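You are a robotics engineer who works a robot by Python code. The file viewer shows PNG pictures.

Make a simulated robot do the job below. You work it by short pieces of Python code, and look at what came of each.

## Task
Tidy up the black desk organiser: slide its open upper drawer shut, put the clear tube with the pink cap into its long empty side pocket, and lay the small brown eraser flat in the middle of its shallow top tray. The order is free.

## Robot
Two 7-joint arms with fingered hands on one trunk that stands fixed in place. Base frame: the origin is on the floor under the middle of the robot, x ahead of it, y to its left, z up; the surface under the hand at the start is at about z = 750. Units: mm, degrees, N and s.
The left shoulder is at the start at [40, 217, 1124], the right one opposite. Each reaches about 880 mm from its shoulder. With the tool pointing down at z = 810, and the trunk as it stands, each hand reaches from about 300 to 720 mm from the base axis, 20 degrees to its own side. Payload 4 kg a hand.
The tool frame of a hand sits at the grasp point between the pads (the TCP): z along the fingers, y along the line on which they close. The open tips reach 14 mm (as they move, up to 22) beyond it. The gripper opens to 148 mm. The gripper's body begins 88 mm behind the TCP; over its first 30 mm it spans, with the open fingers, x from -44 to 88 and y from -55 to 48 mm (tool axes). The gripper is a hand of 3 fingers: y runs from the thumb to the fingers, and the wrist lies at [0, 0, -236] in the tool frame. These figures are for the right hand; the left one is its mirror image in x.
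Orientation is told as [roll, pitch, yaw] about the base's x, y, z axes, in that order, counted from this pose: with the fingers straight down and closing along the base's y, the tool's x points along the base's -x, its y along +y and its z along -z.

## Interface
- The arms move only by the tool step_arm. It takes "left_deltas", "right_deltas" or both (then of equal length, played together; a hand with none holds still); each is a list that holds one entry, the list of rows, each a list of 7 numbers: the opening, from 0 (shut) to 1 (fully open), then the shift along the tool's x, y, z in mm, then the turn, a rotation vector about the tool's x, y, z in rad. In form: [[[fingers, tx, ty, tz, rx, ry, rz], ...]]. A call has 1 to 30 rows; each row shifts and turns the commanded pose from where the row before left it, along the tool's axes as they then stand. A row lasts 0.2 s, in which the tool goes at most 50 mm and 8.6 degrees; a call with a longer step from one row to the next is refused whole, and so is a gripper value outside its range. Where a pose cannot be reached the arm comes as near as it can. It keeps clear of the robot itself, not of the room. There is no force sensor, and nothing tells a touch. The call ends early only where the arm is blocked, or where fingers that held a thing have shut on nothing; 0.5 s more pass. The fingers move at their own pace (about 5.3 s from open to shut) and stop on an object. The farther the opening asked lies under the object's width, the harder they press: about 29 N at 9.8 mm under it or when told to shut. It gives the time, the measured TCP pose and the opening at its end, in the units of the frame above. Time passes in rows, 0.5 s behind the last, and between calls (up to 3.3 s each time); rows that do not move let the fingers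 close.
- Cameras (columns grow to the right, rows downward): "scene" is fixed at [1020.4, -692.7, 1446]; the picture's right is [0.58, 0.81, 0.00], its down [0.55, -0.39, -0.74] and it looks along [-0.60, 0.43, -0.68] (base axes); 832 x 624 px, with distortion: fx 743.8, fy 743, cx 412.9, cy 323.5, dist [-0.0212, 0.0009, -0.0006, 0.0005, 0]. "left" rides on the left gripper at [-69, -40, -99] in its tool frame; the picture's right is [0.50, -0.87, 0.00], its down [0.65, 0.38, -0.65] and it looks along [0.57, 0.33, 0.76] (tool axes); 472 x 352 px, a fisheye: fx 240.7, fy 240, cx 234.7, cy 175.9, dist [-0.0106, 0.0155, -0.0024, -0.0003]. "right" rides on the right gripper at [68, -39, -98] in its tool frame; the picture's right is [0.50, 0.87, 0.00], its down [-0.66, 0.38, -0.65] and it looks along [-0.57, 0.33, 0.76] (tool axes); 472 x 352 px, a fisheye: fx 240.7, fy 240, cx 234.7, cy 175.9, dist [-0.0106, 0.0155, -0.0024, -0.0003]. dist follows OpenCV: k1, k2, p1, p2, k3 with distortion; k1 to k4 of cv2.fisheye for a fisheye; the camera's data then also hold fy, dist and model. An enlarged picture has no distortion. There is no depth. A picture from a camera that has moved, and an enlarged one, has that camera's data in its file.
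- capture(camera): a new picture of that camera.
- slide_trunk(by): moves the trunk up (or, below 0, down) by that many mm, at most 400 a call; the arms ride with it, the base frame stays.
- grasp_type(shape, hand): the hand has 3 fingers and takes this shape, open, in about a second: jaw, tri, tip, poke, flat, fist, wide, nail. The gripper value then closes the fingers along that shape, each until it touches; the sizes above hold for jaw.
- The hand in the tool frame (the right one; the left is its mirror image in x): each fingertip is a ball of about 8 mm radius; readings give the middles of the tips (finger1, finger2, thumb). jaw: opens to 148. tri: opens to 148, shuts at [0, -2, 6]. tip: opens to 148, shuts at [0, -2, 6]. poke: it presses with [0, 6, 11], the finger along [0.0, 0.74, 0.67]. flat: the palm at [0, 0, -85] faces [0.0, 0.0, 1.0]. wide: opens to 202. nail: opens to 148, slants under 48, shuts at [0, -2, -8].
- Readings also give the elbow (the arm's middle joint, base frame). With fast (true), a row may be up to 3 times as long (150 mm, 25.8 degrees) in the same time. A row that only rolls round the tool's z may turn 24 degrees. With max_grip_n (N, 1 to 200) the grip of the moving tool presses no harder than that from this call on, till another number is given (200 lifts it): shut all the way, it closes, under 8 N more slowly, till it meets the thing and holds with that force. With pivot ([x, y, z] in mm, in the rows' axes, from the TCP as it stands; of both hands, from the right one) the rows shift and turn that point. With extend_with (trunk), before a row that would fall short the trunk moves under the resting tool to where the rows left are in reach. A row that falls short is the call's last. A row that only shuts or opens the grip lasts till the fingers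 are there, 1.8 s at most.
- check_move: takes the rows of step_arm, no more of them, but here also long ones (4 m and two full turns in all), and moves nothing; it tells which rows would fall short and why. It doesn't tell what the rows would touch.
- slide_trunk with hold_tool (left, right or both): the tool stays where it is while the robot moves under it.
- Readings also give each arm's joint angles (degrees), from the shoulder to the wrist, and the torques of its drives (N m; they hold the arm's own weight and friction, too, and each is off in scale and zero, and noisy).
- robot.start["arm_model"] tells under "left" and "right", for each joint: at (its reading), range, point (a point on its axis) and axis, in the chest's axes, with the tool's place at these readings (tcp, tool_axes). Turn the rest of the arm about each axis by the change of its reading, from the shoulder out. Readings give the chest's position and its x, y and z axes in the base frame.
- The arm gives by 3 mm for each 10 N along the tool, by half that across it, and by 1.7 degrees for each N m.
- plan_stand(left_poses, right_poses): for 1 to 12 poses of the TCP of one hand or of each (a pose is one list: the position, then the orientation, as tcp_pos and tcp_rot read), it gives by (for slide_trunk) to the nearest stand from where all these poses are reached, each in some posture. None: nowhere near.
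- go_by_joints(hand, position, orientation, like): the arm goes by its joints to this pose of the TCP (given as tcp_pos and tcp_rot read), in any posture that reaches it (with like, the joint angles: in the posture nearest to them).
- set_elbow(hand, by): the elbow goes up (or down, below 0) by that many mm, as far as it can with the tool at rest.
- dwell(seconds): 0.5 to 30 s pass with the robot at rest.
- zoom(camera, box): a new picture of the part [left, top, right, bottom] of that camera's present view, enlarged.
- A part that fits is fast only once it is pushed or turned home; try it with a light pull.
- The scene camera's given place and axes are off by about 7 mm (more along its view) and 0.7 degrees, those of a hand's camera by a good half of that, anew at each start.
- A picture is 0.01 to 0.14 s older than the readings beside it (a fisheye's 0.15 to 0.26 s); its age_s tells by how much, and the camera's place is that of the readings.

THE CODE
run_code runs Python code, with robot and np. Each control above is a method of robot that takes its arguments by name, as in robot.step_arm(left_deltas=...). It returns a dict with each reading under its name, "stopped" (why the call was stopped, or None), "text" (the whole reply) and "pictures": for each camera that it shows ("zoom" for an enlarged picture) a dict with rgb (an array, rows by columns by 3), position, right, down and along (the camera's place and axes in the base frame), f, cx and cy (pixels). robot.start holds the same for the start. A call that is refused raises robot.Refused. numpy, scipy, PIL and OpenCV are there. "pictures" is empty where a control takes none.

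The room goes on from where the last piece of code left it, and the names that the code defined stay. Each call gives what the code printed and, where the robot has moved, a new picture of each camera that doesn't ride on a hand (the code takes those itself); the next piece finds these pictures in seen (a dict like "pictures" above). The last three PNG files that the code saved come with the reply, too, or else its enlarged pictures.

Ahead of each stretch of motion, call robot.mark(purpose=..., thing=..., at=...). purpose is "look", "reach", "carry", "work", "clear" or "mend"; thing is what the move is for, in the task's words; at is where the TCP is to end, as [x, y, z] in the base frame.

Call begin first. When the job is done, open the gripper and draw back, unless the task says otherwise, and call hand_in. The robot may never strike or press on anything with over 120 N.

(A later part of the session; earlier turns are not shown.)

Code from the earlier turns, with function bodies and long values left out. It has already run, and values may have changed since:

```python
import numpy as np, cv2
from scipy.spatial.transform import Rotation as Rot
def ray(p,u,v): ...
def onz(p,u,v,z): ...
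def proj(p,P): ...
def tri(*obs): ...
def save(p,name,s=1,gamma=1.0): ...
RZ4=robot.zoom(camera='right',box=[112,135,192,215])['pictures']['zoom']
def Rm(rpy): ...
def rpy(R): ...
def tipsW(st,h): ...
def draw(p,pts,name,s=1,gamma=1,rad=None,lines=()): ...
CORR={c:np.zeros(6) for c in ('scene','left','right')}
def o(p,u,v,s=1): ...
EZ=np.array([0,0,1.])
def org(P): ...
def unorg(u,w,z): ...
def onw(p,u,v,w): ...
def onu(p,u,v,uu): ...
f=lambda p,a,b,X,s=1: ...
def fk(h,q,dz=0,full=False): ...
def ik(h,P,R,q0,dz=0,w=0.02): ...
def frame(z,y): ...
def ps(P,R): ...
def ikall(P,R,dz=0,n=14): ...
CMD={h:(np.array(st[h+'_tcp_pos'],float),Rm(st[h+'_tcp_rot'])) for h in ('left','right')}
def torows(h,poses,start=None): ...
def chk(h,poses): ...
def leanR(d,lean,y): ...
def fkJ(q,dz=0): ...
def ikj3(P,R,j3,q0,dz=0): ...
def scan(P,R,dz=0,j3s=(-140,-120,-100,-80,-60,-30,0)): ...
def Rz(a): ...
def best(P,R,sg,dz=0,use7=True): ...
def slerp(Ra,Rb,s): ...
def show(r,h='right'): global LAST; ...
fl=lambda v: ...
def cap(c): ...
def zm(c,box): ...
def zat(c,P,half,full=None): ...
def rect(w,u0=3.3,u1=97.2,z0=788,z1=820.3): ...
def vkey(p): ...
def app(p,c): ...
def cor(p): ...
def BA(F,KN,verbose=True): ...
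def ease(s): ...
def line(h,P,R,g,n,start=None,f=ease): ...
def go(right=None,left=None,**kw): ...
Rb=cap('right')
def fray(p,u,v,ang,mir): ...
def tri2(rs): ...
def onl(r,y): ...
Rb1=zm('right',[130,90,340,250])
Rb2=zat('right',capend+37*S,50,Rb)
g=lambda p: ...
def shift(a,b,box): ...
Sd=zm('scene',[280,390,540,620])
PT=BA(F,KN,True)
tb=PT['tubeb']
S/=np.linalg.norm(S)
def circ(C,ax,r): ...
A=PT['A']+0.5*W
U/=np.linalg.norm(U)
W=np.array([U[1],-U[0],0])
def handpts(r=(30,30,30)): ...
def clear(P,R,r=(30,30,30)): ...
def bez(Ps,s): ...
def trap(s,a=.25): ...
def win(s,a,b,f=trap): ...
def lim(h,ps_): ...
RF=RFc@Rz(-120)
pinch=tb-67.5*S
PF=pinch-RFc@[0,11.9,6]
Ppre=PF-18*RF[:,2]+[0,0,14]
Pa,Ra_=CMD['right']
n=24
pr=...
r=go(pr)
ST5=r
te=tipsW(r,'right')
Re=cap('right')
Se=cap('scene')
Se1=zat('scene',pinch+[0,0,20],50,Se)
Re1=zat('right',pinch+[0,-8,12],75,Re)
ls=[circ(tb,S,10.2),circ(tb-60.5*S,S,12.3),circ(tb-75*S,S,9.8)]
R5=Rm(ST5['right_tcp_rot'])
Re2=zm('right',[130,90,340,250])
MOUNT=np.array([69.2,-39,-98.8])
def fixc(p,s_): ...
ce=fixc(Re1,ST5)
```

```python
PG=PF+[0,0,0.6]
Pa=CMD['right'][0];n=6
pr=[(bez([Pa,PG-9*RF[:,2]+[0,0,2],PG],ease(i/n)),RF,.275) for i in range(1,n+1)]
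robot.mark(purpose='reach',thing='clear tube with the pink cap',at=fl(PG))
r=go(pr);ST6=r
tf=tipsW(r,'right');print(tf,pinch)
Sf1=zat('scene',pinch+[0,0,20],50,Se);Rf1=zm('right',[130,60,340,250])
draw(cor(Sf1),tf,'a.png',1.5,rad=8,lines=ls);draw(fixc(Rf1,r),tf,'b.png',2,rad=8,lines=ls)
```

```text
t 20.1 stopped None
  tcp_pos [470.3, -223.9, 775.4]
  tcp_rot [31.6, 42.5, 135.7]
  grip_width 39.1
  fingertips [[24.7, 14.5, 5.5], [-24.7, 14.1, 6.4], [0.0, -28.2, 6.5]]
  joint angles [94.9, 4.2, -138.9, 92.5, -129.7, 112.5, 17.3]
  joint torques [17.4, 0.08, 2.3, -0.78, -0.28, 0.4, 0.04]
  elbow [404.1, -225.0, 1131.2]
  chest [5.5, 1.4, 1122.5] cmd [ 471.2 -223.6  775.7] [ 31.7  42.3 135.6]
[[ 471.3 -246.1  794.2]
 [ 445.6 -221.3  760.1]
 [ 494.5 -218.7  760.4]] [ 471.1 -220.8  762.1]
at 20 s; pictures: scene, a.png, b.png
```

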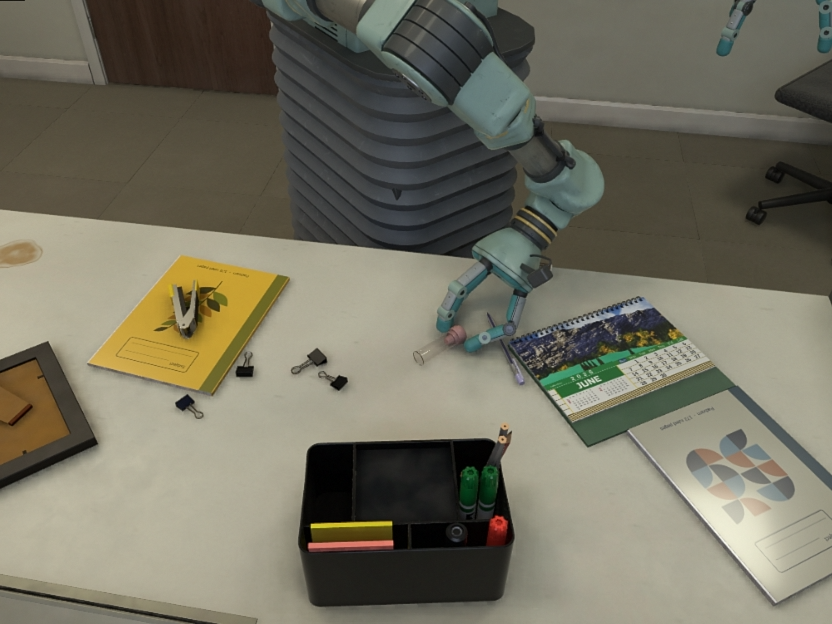

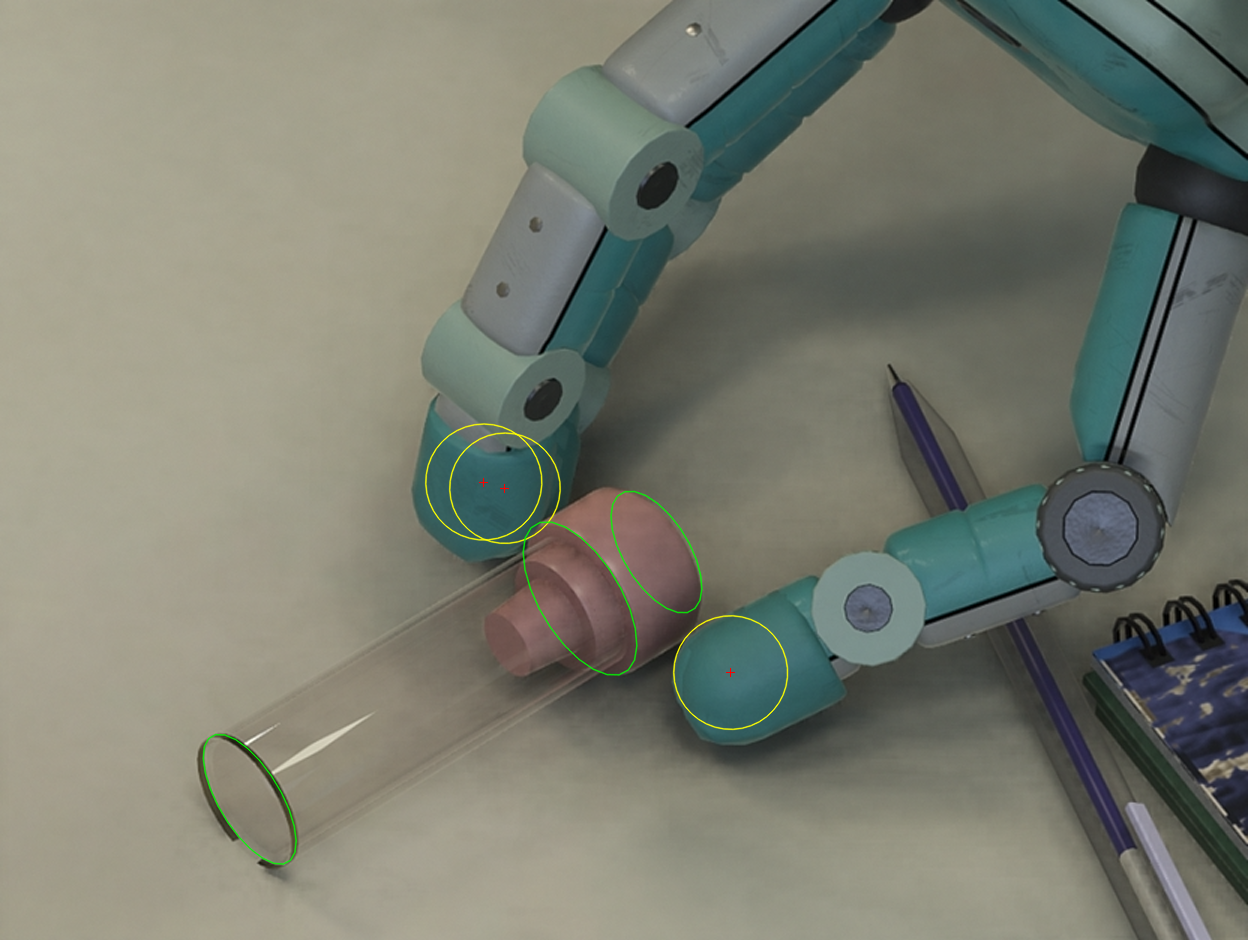

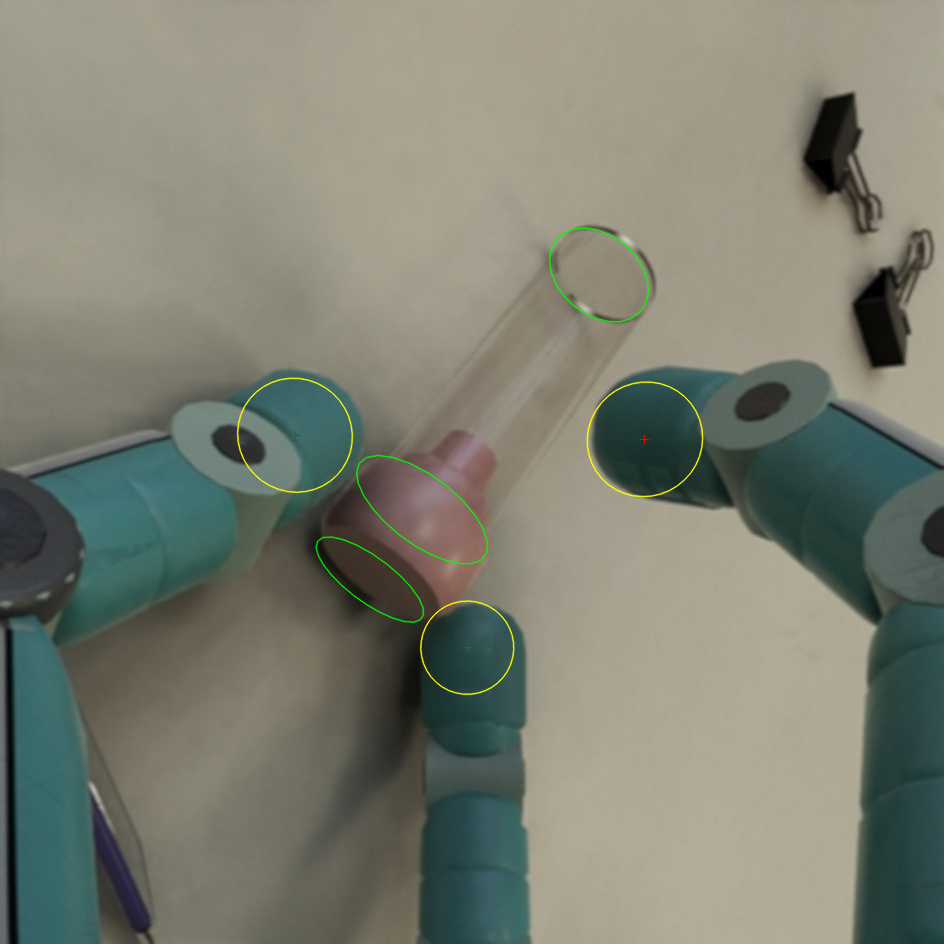

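```python
robot.mark(purpose='reach',thing='clear tube with the pink cap',at=fl(PG))
r=go([(PG,RF,0.0)]*2,max_grip_n=7);ST7=r
tf=tipsW(r,'right');print(tf,pinch,np.linalg.norm(np.array(r['right_fingertips'])[:,:2],axis=1))
Sg1=zat('scene',pinch+[0,0,20],50,Se);Rg1=zm('right',[130,60,340,250])
draw(cor(Sg1),tf,'a.png',1.5,rad=8,lines=ls);draw(fixc(Rg1,r),tf,'b.png',2,rad=8,lines=ls)
```

```text
t 22.2 stopped None
  tcp_pos [470.5, -224.0, 775.7]
  tcp_rot [31.6, 42.5, 135.8]
  grip_width 21.0
  fingertips [[7.9, 4.6, 4.8], [-19.0, 11.8, 4.5], [0.6, -18.1, 5.9]]
  joint angles [95.0, 4.2, -138.9, 92.5, -129.7, 112.5, 17.2]
  joint torques [17.09, -0.81, 2.71, -0.52, -0.15, 0.41, 0.1]
  elbow [404.5, -226.8, 1133.3]
  chest [5.5, 1.4, 1122.5] cmd [ 471.2 -223.6  775.7] [ 31.7  42.3 135.6]
[[ 471.  -233.5  779.8]
 [ 450.7 -222.   764.6]
 [ 486.4 -222.3  765.4]] [ 471.1 -220.8  762.1] [ 9.1 22.4 18.1]
at 22 s; pictures: scene, a.png, b.png
```

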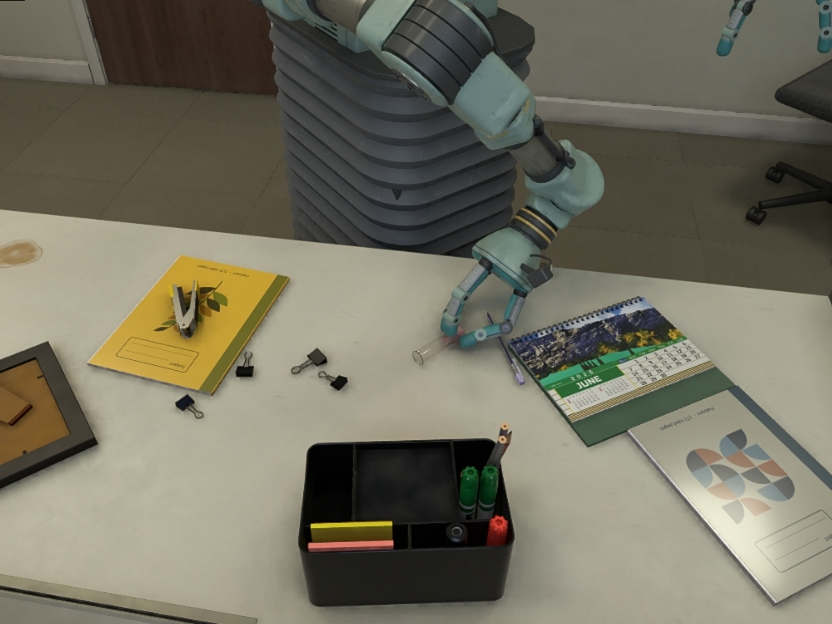

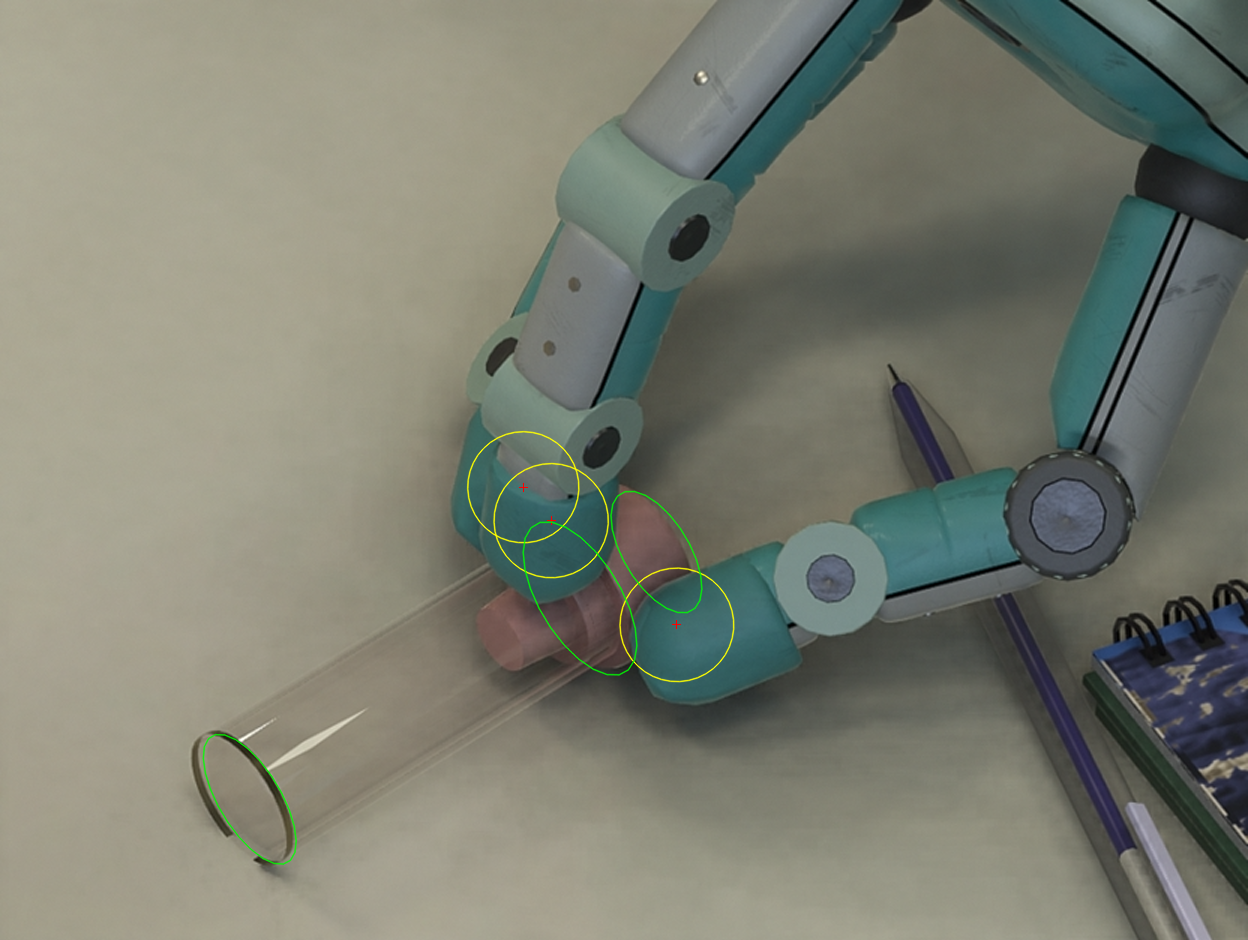

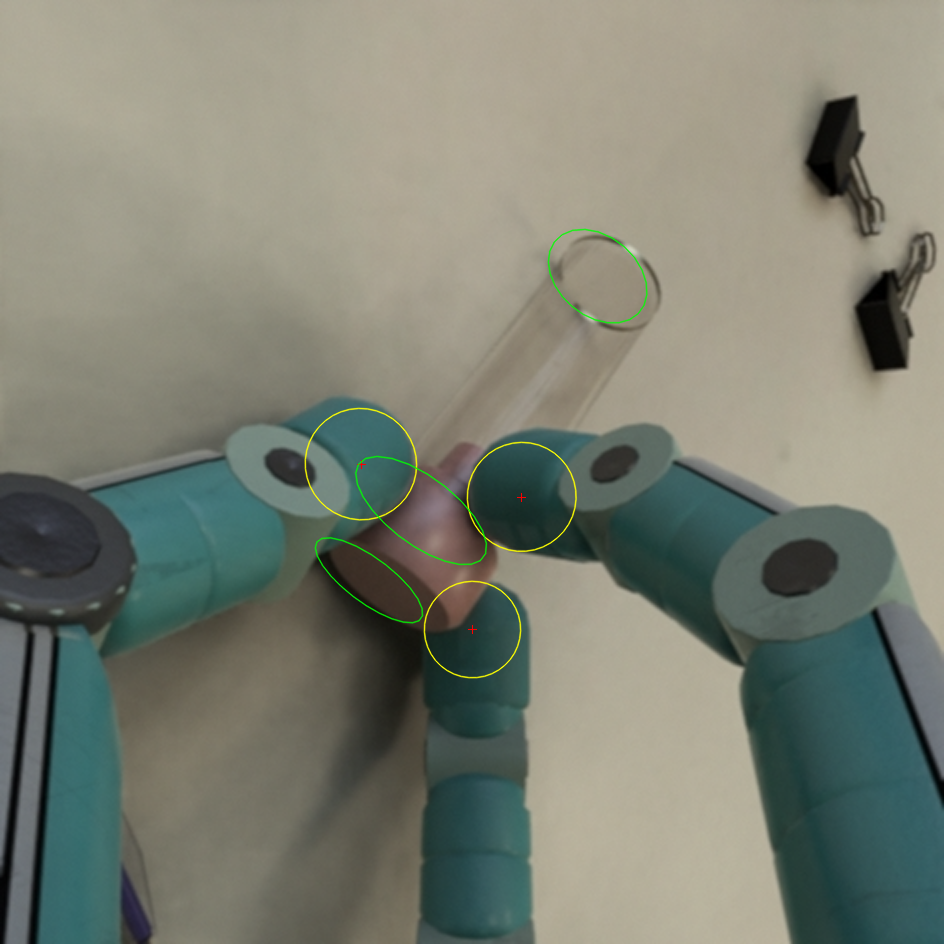

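```python
robot.mark(purpose='carry',thing='clear tube with the pink cap',at=fl(unorg(-24,55,848)))
P=PG+[0,-5,55]
r=go(line('right',P,RF,0.0,7));ST8=r
tf=tipsW(r,'right');print(tf,np.linalg.norm(np.array(r['right_fingertips'])[:,:2],axis=1))
Sh1=zat('scene',pinch+[0,-20,50],50,Se);Rh1=zm('right',[130,60,340,250])
ls2=[[x+[0,-5,55] for x in l] for l in ls]
draw(cor(Sh1),tf,'a.png',1.5,rad=8,lines=ls2);draw(fixc(Rh1,r),tf,'b.png',2,rad=8,lines=ls2)
```

```text
t 24.0 stopped None
  tcp_pos [469.6, -228.8, 830.3]
  tcp_rot [31.6, 42.4, 135.9]
  grip_width 20.2
  fingertips [[7.9, 4.6, 4.8], [-19.0, 11.8, 4.5], [-0.4, -18.7, 4.8]]
  joint angles [102.5, 6.1, -137.8, 98.4, -127.0, 114.4, 15.3]
  joint torques [18.08, 0.46, 2.74, -0.55, -0.13, 0.59, 0.06]
  elbow [405.1, -236.7, 1180.4]
  chest [5.4, 1.4, 1122.5] cmd [ 471.2 -228.6  830.7] [ 31.7  42.3 135.6]
[[ 470.1 -238.3  834.4]
 [ 449.8 -226.8  819.2]
 [ 485.4 -225.5  819.8]] [ 9.1 22.4 18.7]
at 24 s; pictures: scene, a.png, b.png
```

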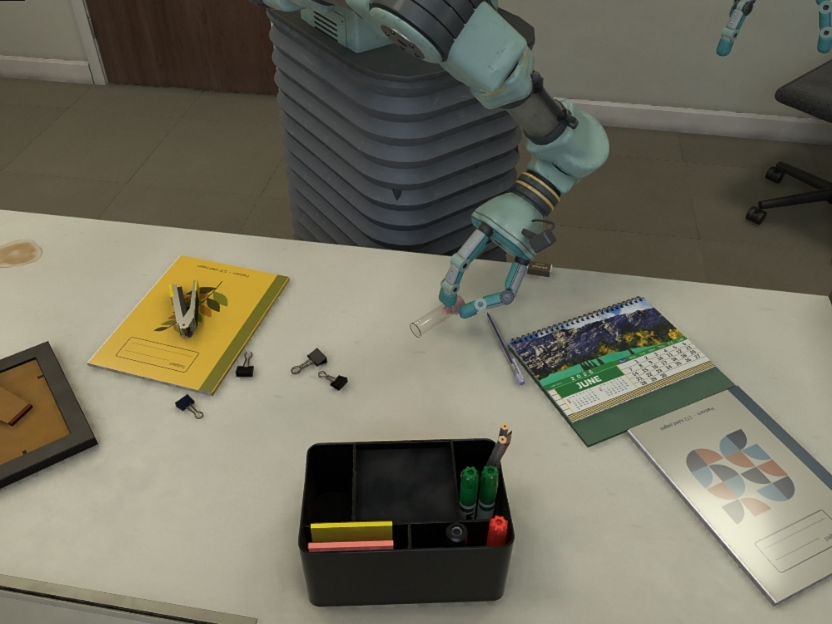

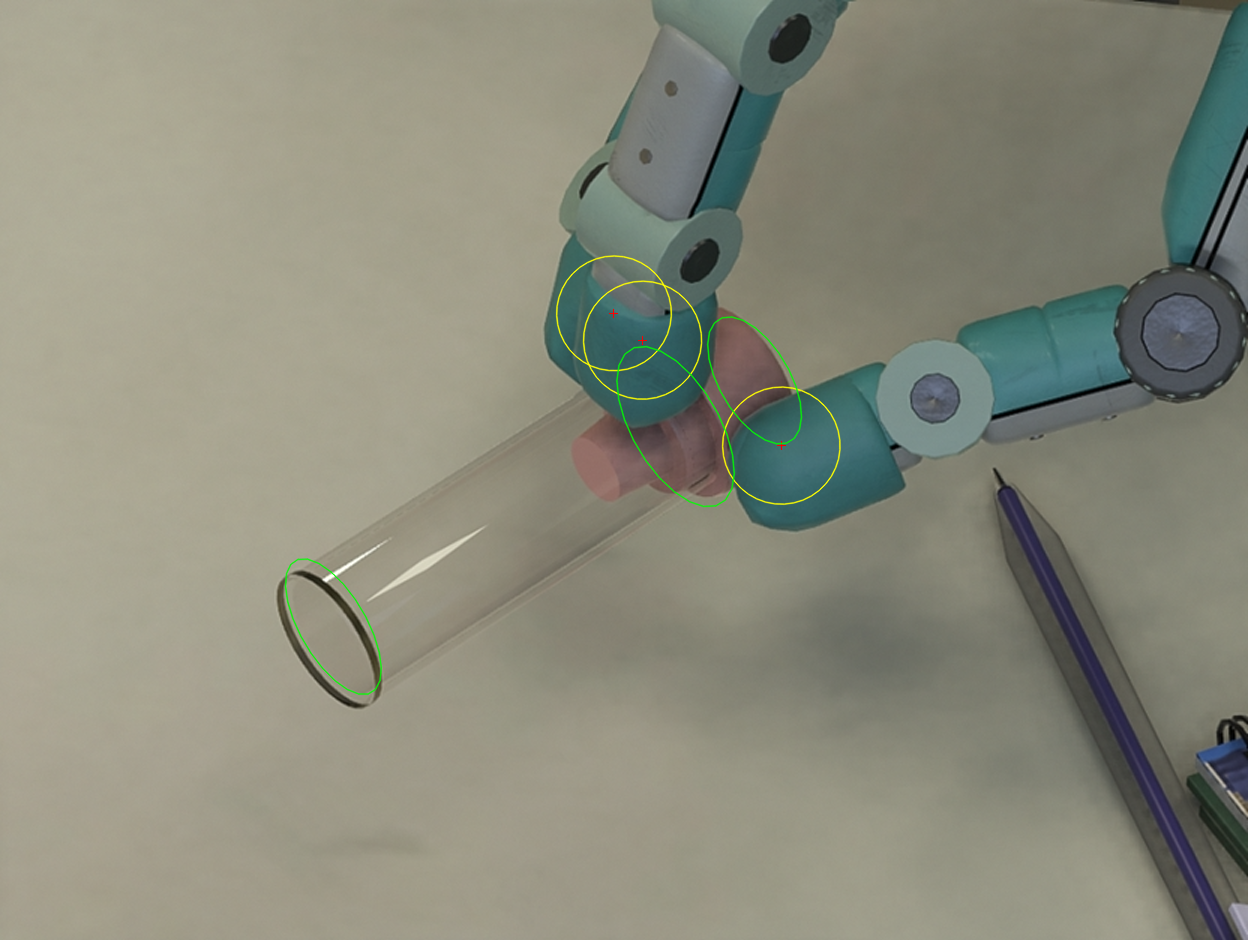

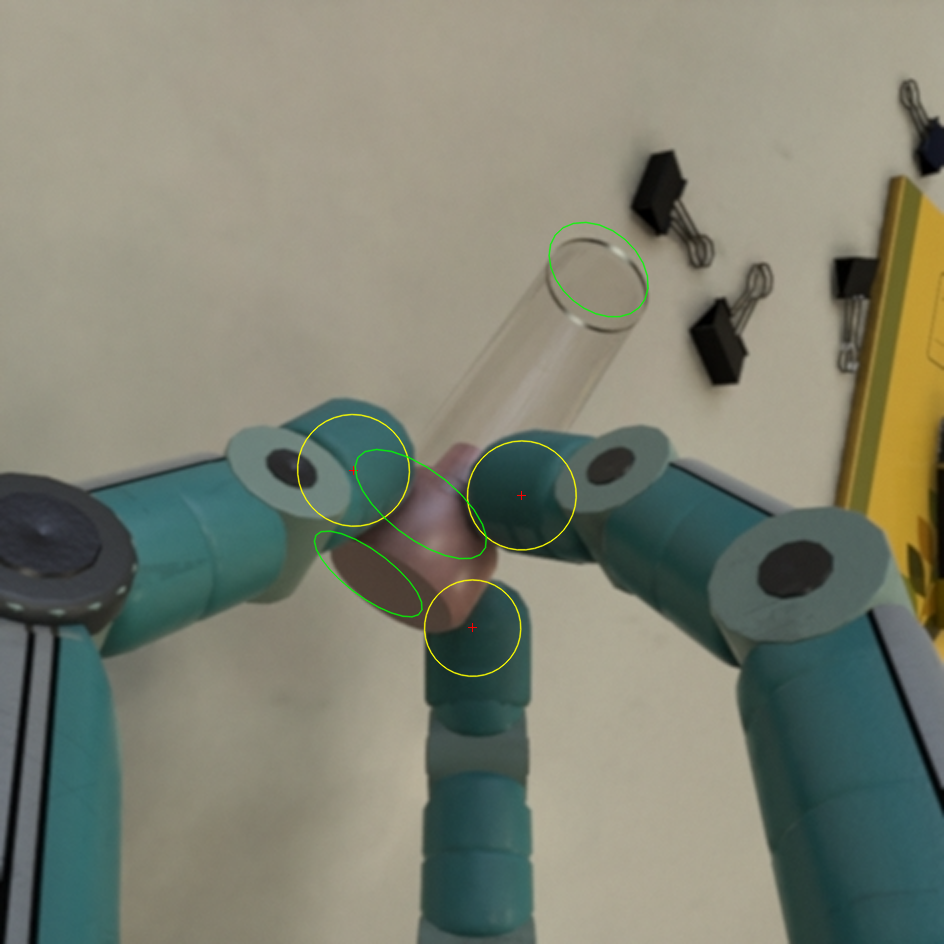

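```python
P8,R8=np.array(ST8['right_tcp_pos']),Rm(ST8['right_tcp_rot'])
ch=fixc(Rh1,ST8)
bot,e=tri((ch,598/2,286/2),(cor(Sh1),329/1.5,639/1.5));print(bot,e)
top,e=tri((ch,392/2,587/2),(cor(Sh1),746/1.5,373/1.5));print(top,e,np.linalg.norm(top-bot))
botT,topT=R8.T@(bot-P8),R8.T@(top-P8);axT=(botT-topT)/np.linalg.norm(botT-topT)
print(botT,topT,'canon axis',100*Rz(-120)@axT,np.degrees(np.arccos(axT[2])),Rz(-120)@topT)
ZR=838.3
c1=cor(Sd)
for n_,(u,v) in dict(lw_in_f=(141,180),lw_in_b=(124,355),div_in_f=(263,160),div_in_b=(258,345),back_in=(135,365),front_in=(215,145)).items(): print(n_,org(onz(c1,u,v,ZR)))
print('floor',org(onw(c1,220,278,1)))
Sp=zm('scene',[285,425,405,545]);
pk=[unorg(-46.5,1,ZR),unorg(-1,1,ZR),unorg(-1,95,ZR),unorg(-46.5,95,ZR),unorg(-46.5,1,ZR)]
draw(cor(Sp),[],'a.png',1.5,.5,lines=[pk]);draw(cor(RZ4),[],'b.png',2,.5,lines=[pk])
walls=[((-49.5,-2,740),(-46.5,127,ZR)),((-1,-2,740),(1.2,97,ZR)),((-49,-1.8,740),(150,1,ZR)),((-49,95,740),(150,97.5,ZR)),((-39,97.5,740),(37,103,845.5)),((-39,124,740),(37,129,856.5)),((0,0,740),(100,96,827)),((99,0,740),(101.5,96,ZR))]
def wallclear(P,R,r):
    pts,rad=handpts(r);oo=np.array([org(x) for x in P+pts@R.T])
    return np.array([(np.linalg.norm(np.maximum(0,np.maximum(np.array(a)-oo,oo-np.array(b))),axis=1)-rad).min() for a,b in walls])
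pairT=np.array(ST8['right_fingertips'])[1:].mean(0)
for lean in (36,33,30,28):
  for wv in (70,76):
    R=leanR(W,lean,W)@Rz(-120);P=unorg(-23.7,wv,846.5)-R@(pairT-(pairT@(R.T@U))*(R.T@U))
    print(lean,wv,'top',org(P+R@topT),'bot',org(P+R@botT),wallclear(P,R,(9,22.4,18.7))[:5],wallclear(P,R,(26,26,26))[:5])
```

```text
[ 472.6 -293.2  812.1] [1.5, 1.5]
[ 468.5 -219.1  819. ] [1.4, 1.4] 74.5347602374594
[22.4 14.  61.5] [-13.2  -7.   -0.5] canon axis [  0.4 -55.4  83.2] 33.66231796415455 [ 0.6 14.9 -0.5]
lw_in_f [-46.3  16.3 838.3]
lw_in_b [-47.   91.1 838.3]
div_in_f [ -0.9   8.4 838.3]
div_in_b [ -0.8  88.6 838.3]
back_in [-43.   95.1 838.3]
front_in [-19.3   0.8 838.3]
floor [-23.    1.  751.4]
36 70 top [-23.1  70.8 853.5] bot [-22.8  73.9 779. ] [ 0.7 -0.3 -1.5 15.9 17.1] [ 0.1  0.1 -7.9 14.9 15.7]
36 76 top [-23.1  76.8 853.5] bot [-22.8  79.9 779. ] [ 0.7 -0.3  2.2 10.3 11.1] [ 0.1  0.1 -4.9  9.5  9.8]
33 70 top [-23.1  71.2 853.4] bot [-22.8  70.3 778.9] [ 0.7 -0.4  1.2 15.9 17.2] [-0.1 -0.1 -4.2 14.8 15.7]
33 76 top [-23.1  77.2 853.4] bot [-22.8  76.3 778.9] [ 0.7 -0.4  5.1 10.3 11.2] [-0.1 -0.1 -2.7  9.4  9.7]
30 70 top [-23.1  71.6 853.3] bot [-22.8  66.8 779. ] [ 0.7 -0.4  4.2 15.9 17.2] [-0.2 -0.2 -2.2 14.7 15.7]
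30 76 top [-23.1  77.6 853.3] bot [-22.8  72.8 779. ] [ 0.7 -0.4  7.5 10.3 11.2] [-0.2 -0.2  0.5  9.3  9.7]
28 70 top [-23.1  71.8 853.3] bot [-22.8  64.4 779.1] [ 0.7 -0.5  6.3 15.9 17.2] [-0.3 -0.3 -1.6 14.7 15.7]
28 76 top [-23.1  77.8 853.3] bot [-22.8  70.4 779.1] [ 0.7 -0.5  9.3 10.3 11.2] [-0.3 -0.3  2.8  9.2  9.7]
at 24 s; pictures: a.png, b.png
```

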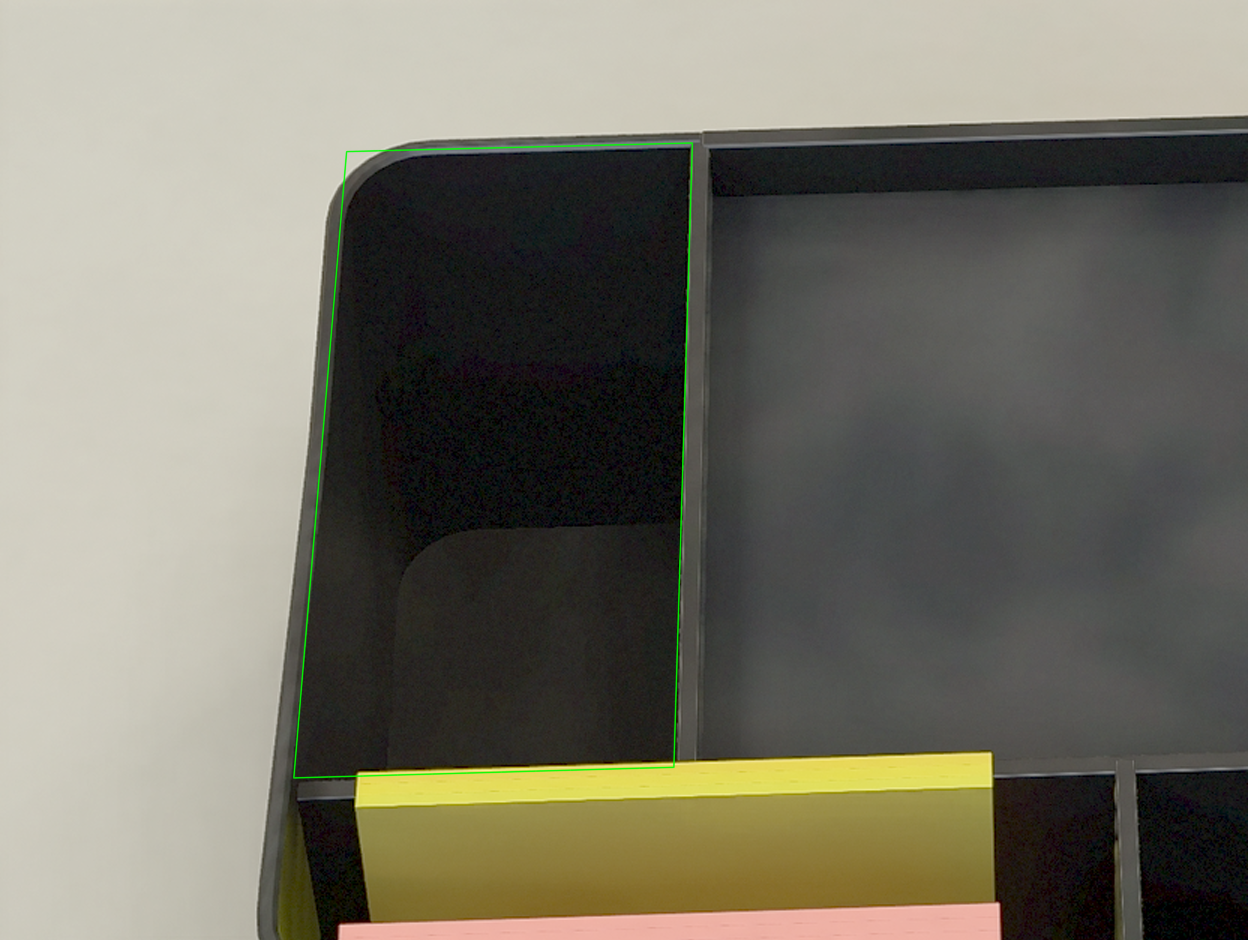

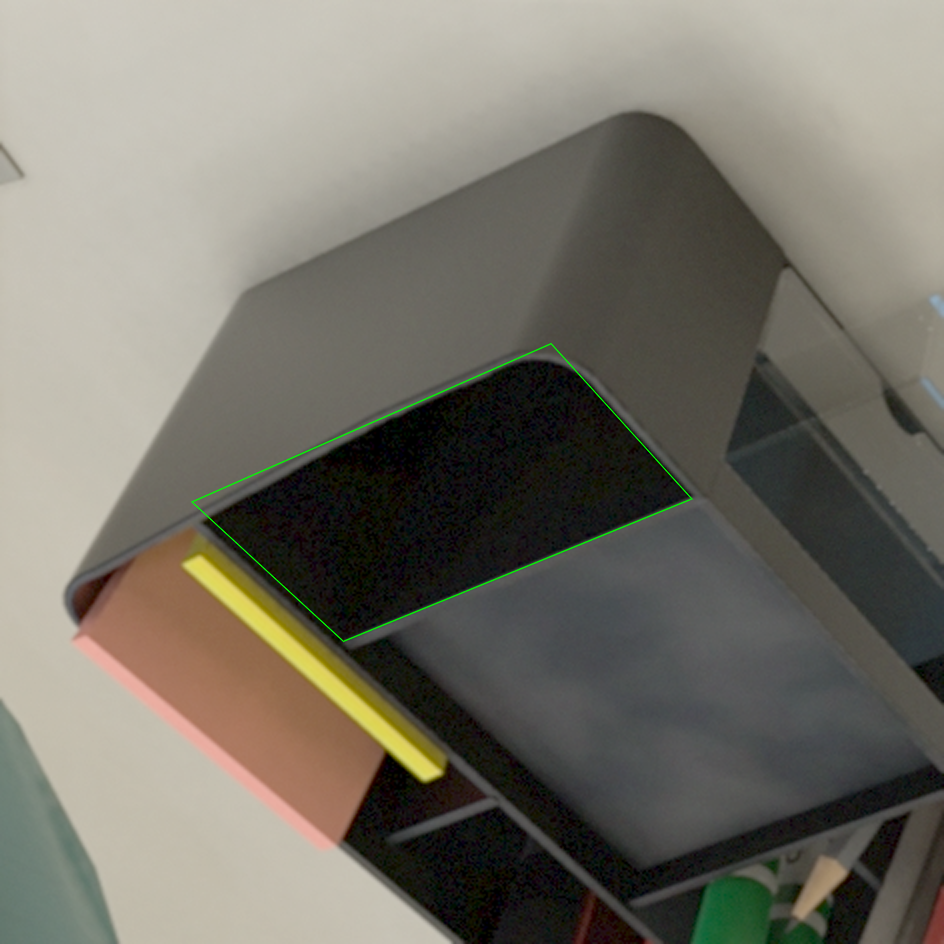

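```python
c4=cor(RZ4)
for u,v in ((515,357),(480,371),(440,390),(400,407),(350,433),(300,462),(250,492),(200,519),(150,543),(100,568),(75,586)):
    print(org(onu(c4,u/2,v/2,-47.5)+0.5*W))
cp=cor(Sp)
for (u,v),z in (((338,230),838.3),((326,380),840),((312,530),843),((300,660),846),((287,790),848)): print(org(onz(cp,u/1.5,v/1.5,z)))
print(org(tri((c4,200/2,527/2),(cp,299/1.5,790/1.5))[0]))
cb=cor(Rb)
for u,v in ((83,240),(70,268),(52,303)): print(org(onu(cb,u/2,v/2,-47.5)))
```

```text
[-47.5   8.9 839.8]
[-47.5  17.9 839.3]
[-47.5  27.8 839.8]
[-47.5  38.2 839.5]
[-47.5  50.5 841.1]
[-47.5  62.4 844. ]
[-47.5  74.3 847.2]
[-47.5  86.7 849.3]
[-47.5  99.9 850.1]
[-47.5 113.  851.4]
[-47.5 118.4 854.3]
[-46.7  13.9 838.3]
[-46.3  38.7 840. ]
[-46.1  63.2 843. ]
[-45.8  83.8 846. ]
[-45.7 102.8 848. ]
[-43.4  97.1 840.4]
[-47.5  28.9 835.2]
[-47.5  75.3 836.7]
[-47.5 146.2 844.8]
at 24 s; pictures: none, as the robot has not moved
```

```python
from scipy.optimize import differential_evolution
def handpts(r=(30,30,30)):
    out=[]
    for j,(ang,rr) in enumerate(zip((30,150,270),r)):
        k=np.array([[rr,0,6],[45+(rr-30)*.75,0,-10+(30-rr)*.15],[56+(rr-30)*.35,0,-43],[38,0,-90]])
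        if j==2: k[1]+=[-5,0,-4];k[2]+=[2,0,-1]
        for i in range(3):
            for s in np.linspace(0,1,7): out.append((RZS[j]@(k[i]+(k[i+1]-k[i])*s),8.7 if i==0 else 9.5))
    out+=[(np.array([0,0,-115.]),52),(np.array([75,-43,-107.]),22),(np.array([0,0,-170.]),42),(np.array([0,0,-236.]),65)]
    return np.array([p for p,_ in out]),np.array([r_ for _,r_ in out])
RZS=[Rz(a) for a in (30,150,270)]
wz=lambda w:np.interp(w,[0,38,50,62,74,87,100,127],[838.5,838.8,840.5,843.5,846.8,849,850,850.5])
walls=[((-49.5,w,740),(-46.2,w+4,wz(w+3))) for w in range(-2,126,4)]+[((-1,-2,740),(1.2,97,ZR)),((-49,-1.8,740),(150,1,ZR)),((-49,95,740),(150,97.5,ZR)),((-39,97.5,740),(37,103,845.5)),((-49,124,740),(150,129,856.5)),((0,0,740),(100,96,827)),((99,0,740),(101.5,96,ZR))]
WA,WB=np.array([a for a,b in walls],float),np.array([b for a,b in walls],float)
def orgs(X): X=np.atleast_2d(X);return np.stack([(X-A)@U,(X-A)@W,X[:,2]],1)
def wd(X): oo=orgs(X)[:,None];return np.linalg.norm(np.maximum(0,np.maximum(WA-oo,oo-WB)),axis=2).min(1)
H1,H2=handpts((9,22.4,18.7)),handpts((26,26,26));HP=np.vstack([H1[0],H2[0]]);HR=np.concatenate([H1[1],H2[1]])
def pose(x,z):
    u,w,lean,roll,yaw=x
    R=Rot.from_rotvec(np.radians(yaw)*EZ).as_matrix()@Rot.from_rotvec(np.radians(roll)*W).as_matrix()@leanR(W,lean,W)@Rz(-120)
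    return unorg(u,w,z)-R@topT,R
def zmin(x,m=1.2):
    P,R=pose(x,800.);X=P+HP@R.T
    a,b=30,80
    for i in range(9):
        c=(a+b)/2
        if (wd(X+[0,0,c])-HR).min()>=m: b=c
        else: a=c
    return 800+b
for tl in (.5,3,6):
    s=differential_evolution(lambda x:zmin(x),[(-30,-15.5),(25,80),(33.7-tl,33.7+tl),(-tl,tl),(-40,40)],seed=1,maxiter=25,popsize=10,polish=False,tol=0)
    P,R=pose(s.x,s.fun);print(tl,s.x,s.fun,'bot',org(P+R@botT))
for x in ([-16,78,31,0,0],[-17,78,31,0,0],[-16,79,30,0,0],[-18,78,30,0,0]): print(x,zmin(x))
```

```text
0.5 [-15.5  73.4  33.8  -0.2  18.4] 858.22265625 bot [-15.4  73.5 783.7]
3 [-24.   69.1  30.7  -3.  -14.4] 860.6640625 bot [-26.5  64.5 786.3]
6 [-15.6  70.8  28.1  -4.   18.9] 857.44140625 bot [-22.6  65.5 783.4]
[-16, 78, 31, 0, 0] 861.73828125
[-17, 78, 31, 0, 0] 862.71484375
[-16, 79, 30, 0, 0] 862.03125
[-18, 78, 30, 0, 0] 863.3984375
at 24 s; pictures: none, as the robot has not moved
```

```python
H1,H2=handpts((9,22.4,18.7)),handpts((25,25,25));HP=np.vstack([H1[0],H2[0]]);HR=np.concatenate([H1[1],H2[1]])
res=[]
for yaw in (-25,-15,10,15,20,25,30):
    for lean in (31.5,33.7):
        b=min((zmin([u,w,lean,0,yaw],0.3),u,w) for u in (-16.5,-19,-22,-25) for w in (58,62,66,70,74,78))
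        print(yaw,lean,b)
```

```text
-25 31.5 (869.74609375, -25, 58)
-25 33.7 (871.6015625, -25, 58)
-15 31.5 (861.25, -25, 70)
-15 33.7 (861.25, -25, 70)
10 31.5 (858.515625, -16.5, 70)
10 33.7 (858.7109375, -16.5, 74)
15 31.5 (857.83203125, -16.5, 70)
15 33.7 (857.9296875, -16.5, 74)
20 31.5 (858.90625, -16.5, 70)
20 33.7 (860.95703125, -16.5, 70)
25 31.5 (867.3046875, -16.5, 58)
25 33.7 (868.96484375, -16.5, 58)
30 31.5 (869.84375, -16.5, 58)
30 33.7 (871.69921875, -16.5, 58)
at 24 s; pictures: none, as the robot has not moved
```

```python
XP=[-16.5,72,33.2,0,15]
Prel,Rrel=pose(XP,857.6)
Pab=Prel+[0,0,66]
Pa,Ra_=CMD['right'];print(np.degrees(np.linalg.norm(Rot.from_matrix(Ra_.T@Rrel).as_rotvec())),Pab)
n=27
pr=[(bez([Pa,Pa+[0,-20,90],Pab+[-50,35,50],Pab],trap(i/n,.2)),slerp(Ra_,Rrel,win(i/n,0,.97,lambda s:trap(s,.15))),0.) for i in range(1,n+1)]
print(lim('right',pr))
ok=True
for p in pr[::2]:
    c=clear(p[0],p[1],(9,22,19));b=p[0]+p[1]@botT;print(p[0],c['org'],c['pens'],org(b),wd(b)[0].round(1));ok&=(c['org']>20 and c['pens']>20 and wd(b)[0]>17)
txt=chk('right',pr+[(Prel,Rrel,0)]);print(txt)
if ok and txt.startswith('every'):
    robot.mark(purpose='carry',thing='clear tube with the pink cap',at=fl(Prel))
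    r=go(pr);ST9=r
    P9,R9=np.array(r['right_tcp_pos']),Rm(r['right_tcp_rot']);tf=tipsW(r,'right')
    ax=R9@axT;ls3=[circ(P9+R9@botT,ax,10.2),circ(P9+R9@topT,ax,9.8),circ(P9+R9@topT+14*ax,ax,12.3),pk]
    print(org(P9+R9@topT),org(P9+R9@botT))
    Si1=zat('scene',P9+[0,0,-50],75,Se);Ri1=zm('right',[130,20,380,270])
    draw(cor(Si1),tf,'a.png',1.5,.7,rad=8,lines=ls3);draw(fixc(Ri1,r),tf,'b.png',2,.6,rad=8,lines=ls3)
```

```text
130.81266074659231 [ 636.5 -509.8  915. ]
(27, np.float64(20.6), np.float64(5.9))
[ 471.2 -228.9  831.9] 209.7 236.4 [  69.8 -195.4  813.3] 193.6
[ 471.7 -231.8  840.9] 206.4 232.7 [  66.5 -196.6  819.4] 194.8
[ 475.  -241.7  858. ] 195.4 222.1 [  59.3 -194.4  830.7] 192.6
[ 483.5 -262.   878.7] 178.7 203.9 [  48.  -182.   844.9] 180.3
[ 496.2 -288.9  896.6] 159.0 181.8 [  35.2 -161.9  856.4] 161.1
[ 512.  -320.5  911.5] 136.9 158.5 [  21.9 -135.8  865. ] 136.6
[ 530.3 -354.8  923. ] 116.2 141.6 [   9.  -105.2  870.8] 108.4
[ 550. -390.  931.] 100.3 136.3 [ -2.5 -71.8 873.8] 78.3
[ 570.4 -424.2  935.3] 88.7 123.5 [-12.  -37.2 873.9] 50.2
[ 590.6 -455.4  935.5] 81.0 109.2 [-18.5  -3.  871.2] 33.0
[ 609.7 -481.8  931.5] 75.5 101.1 [-21.3  28.8 865.5] 34.0
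[ 625.3 -500.1  924. ] 67.4 96.2 [-19.7  54.4 857.6] 26.9
[ 633.9 -507.9  917.5] 59.7 94.5 [-16.9  67.7 851.5] 20.6
[ 636.5 -509.8  915. ] 56.9 93.4 [-16.4  71.3 849.1] 18.8
every row is in reach
right fingertips at the last pose, as now bent (base frame): [[632.0, -509.0, 841.0], [653.0, -495.0, 851.0], [641.0, -529.0, 850.0]]
t 30.4 stopped None
  tcp_pos [635.1, -511.0, 914.4]
  tcp_rot [-18.3, -28.2, 16.1]
  grip_width 19.4
  fingertips [[7.9, 4.6, 4.8], [-18.8, 12.3, 5.8], [0.2, -18.9, 6.2]]
  joint angles [93.0, 62.2, -96.4, 80.6, -130.3, 71.5, 83.6]
  joint torques [15.06, -1.69, 5.26, 0.4, -0.49, -0.17, 0.06]
  elbow [238.1, -527.9, 1131.0]
  chest [4.2, -0.9, 1122.9] cmd [ 636.5 -509.8  915. ] [-18.1 -28.3  16. ]
[-18.2  71.5 923. ] [-18.3  70.9 848.4]
at 30 s; pictures: scene, a.png, b.png
```

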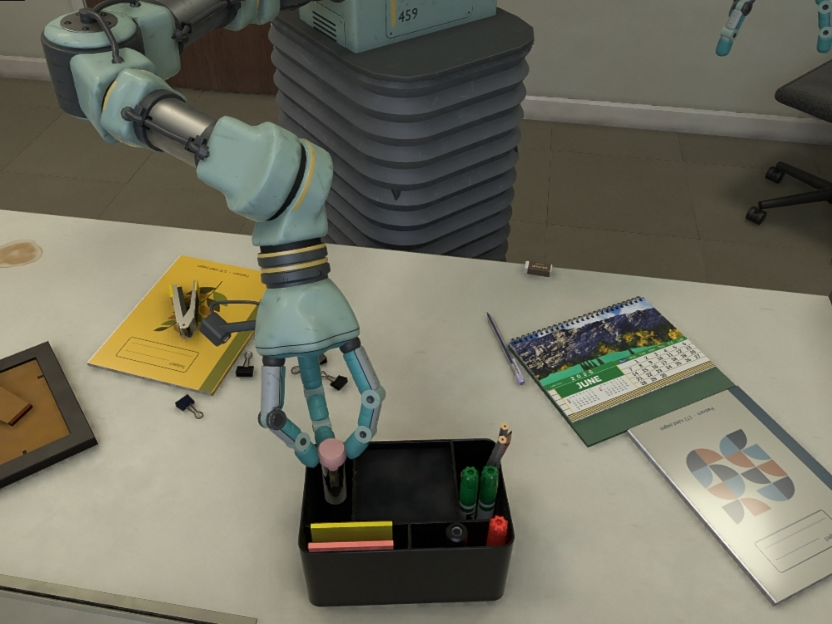

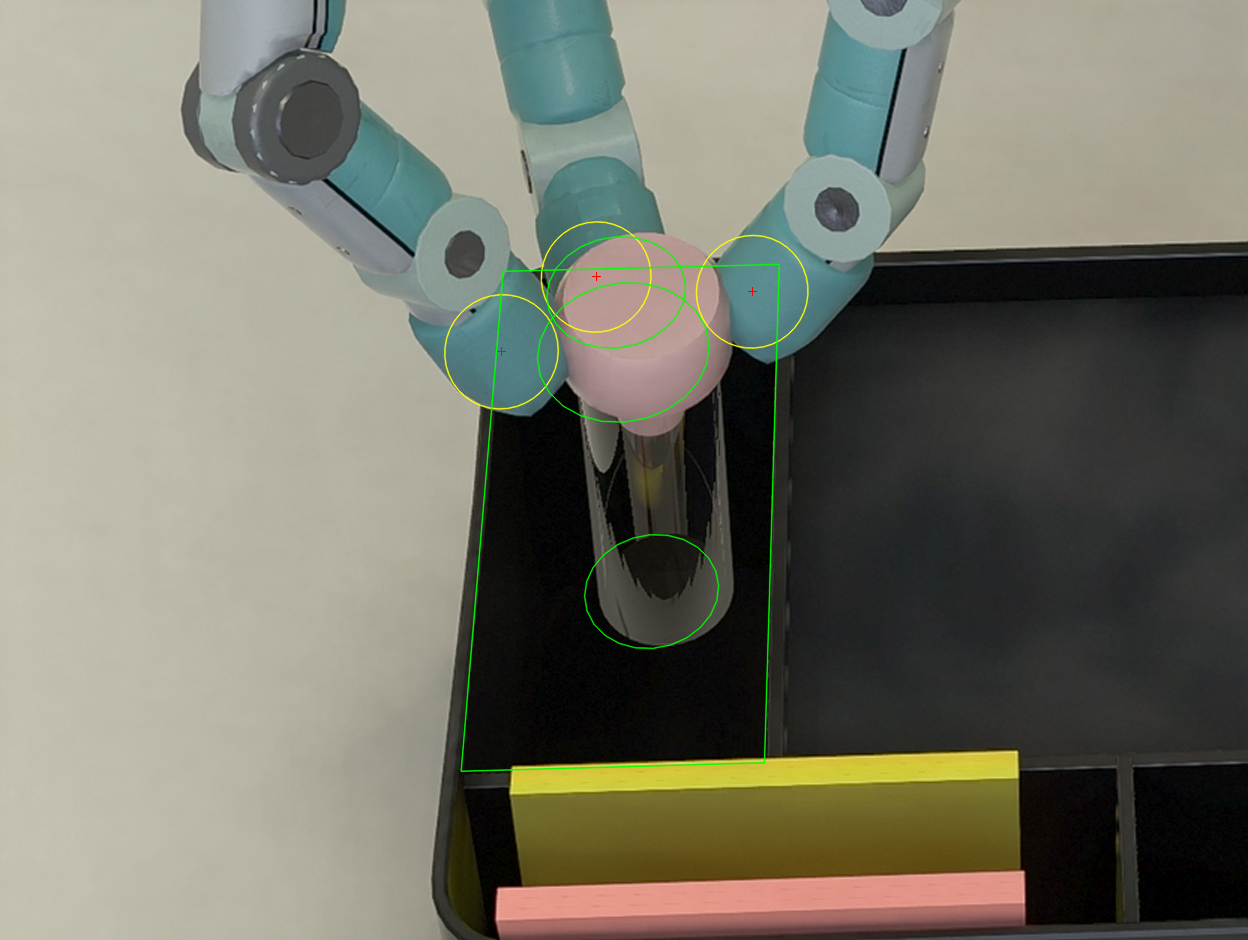

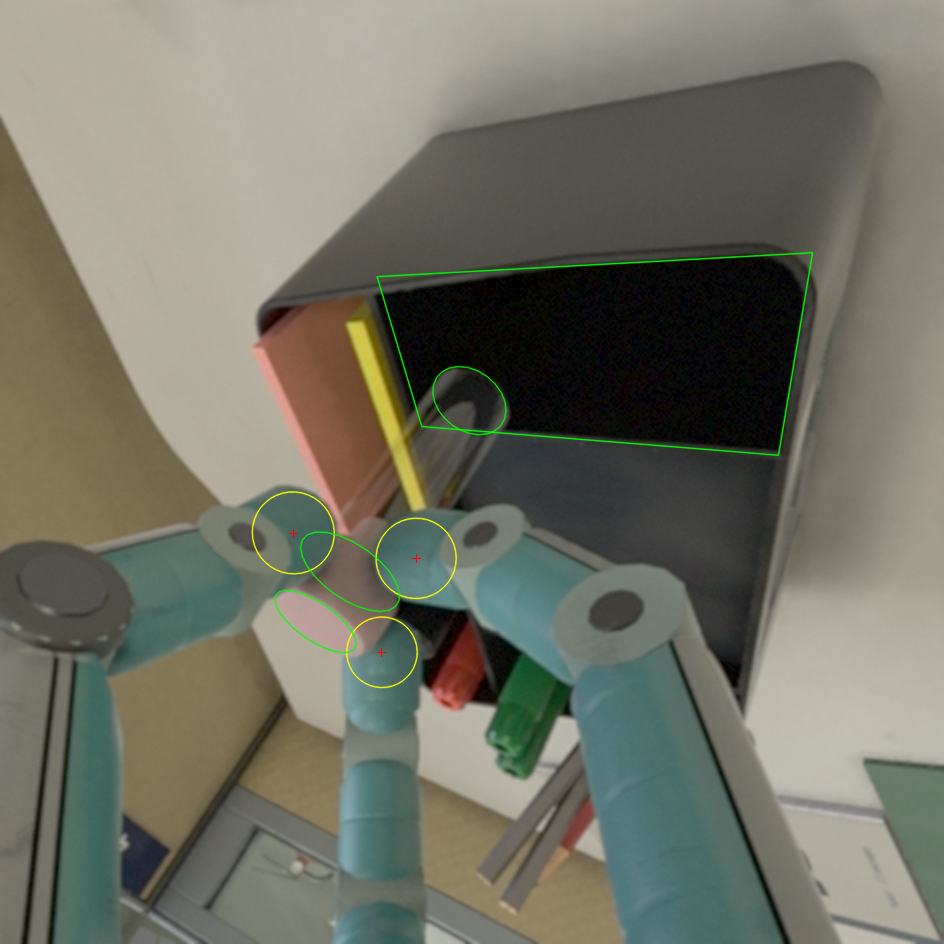

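```python
Prel2=Prel-0.9*U+[0,0,0.4]
robot.mark(purpose='carry',thing='clear tube with the pink cap',at=fl(Prel2))
r=go(line('right',Prel2,Rrel,0.,9));ST10=r
P9,R9=np.array(r['right_tcp_pos']),Rm(r['right_tcp_rot']);tf=tipsW(r,'right')
ax=R9@axT;ls3=[circ(P9+R9@botT,ax,10.2),circ(P9+R9@topT,ax,9.8),circ(P9+R9@topT+14*ax,ax,12.3),pk]
print(org(P9+R9@topT),org(P9+R9@botT),orgs(tf))
Sj1=zat('scene',P9+[0,0,0],60,Se);Rj1=zm('right',[130,40,400,290])
draw(cor(Sj1),[],'a.png',1.5,.6,lines=ls3);draw(fixc(Rj1,r),[],'b.png',2,.55,lines=ls3)
```

```text
t 32.5 stopped None
  tcp_pos [634.9, -510.3, 849.4]
  tcp_rot [-18.3, -28.2, 16.1]
  grip_width 19.4
  fingertips [[7.9, 4.6, 4.8], [-18.8, 12.3, 5.8], [0.2, -18.9, 6.2]]
  joint angles [84.4, 61.3, -95.3, 78.8, -131.8, 63.3, 89.0]
  joint torques [14.66, 0.97, 5.67, 0.79, -0.49, -0.18, 0.07]
  elbow [241.7, -523.1, 1103.5]
  chest [4.2, -0.9, 1122.9] cmd [ 636.  -510.6  849.4] [-18.1 -28.3  16. ]
[-17.7  70.9 858. ] [-17.8  70.3 783.4] [[-22.8  54.4 840.4]
 [  0.9  65.3 850. ]
 [-34.5  74.3 849.3]]
at 33 s; pictures: scene, a.png, b.png
```

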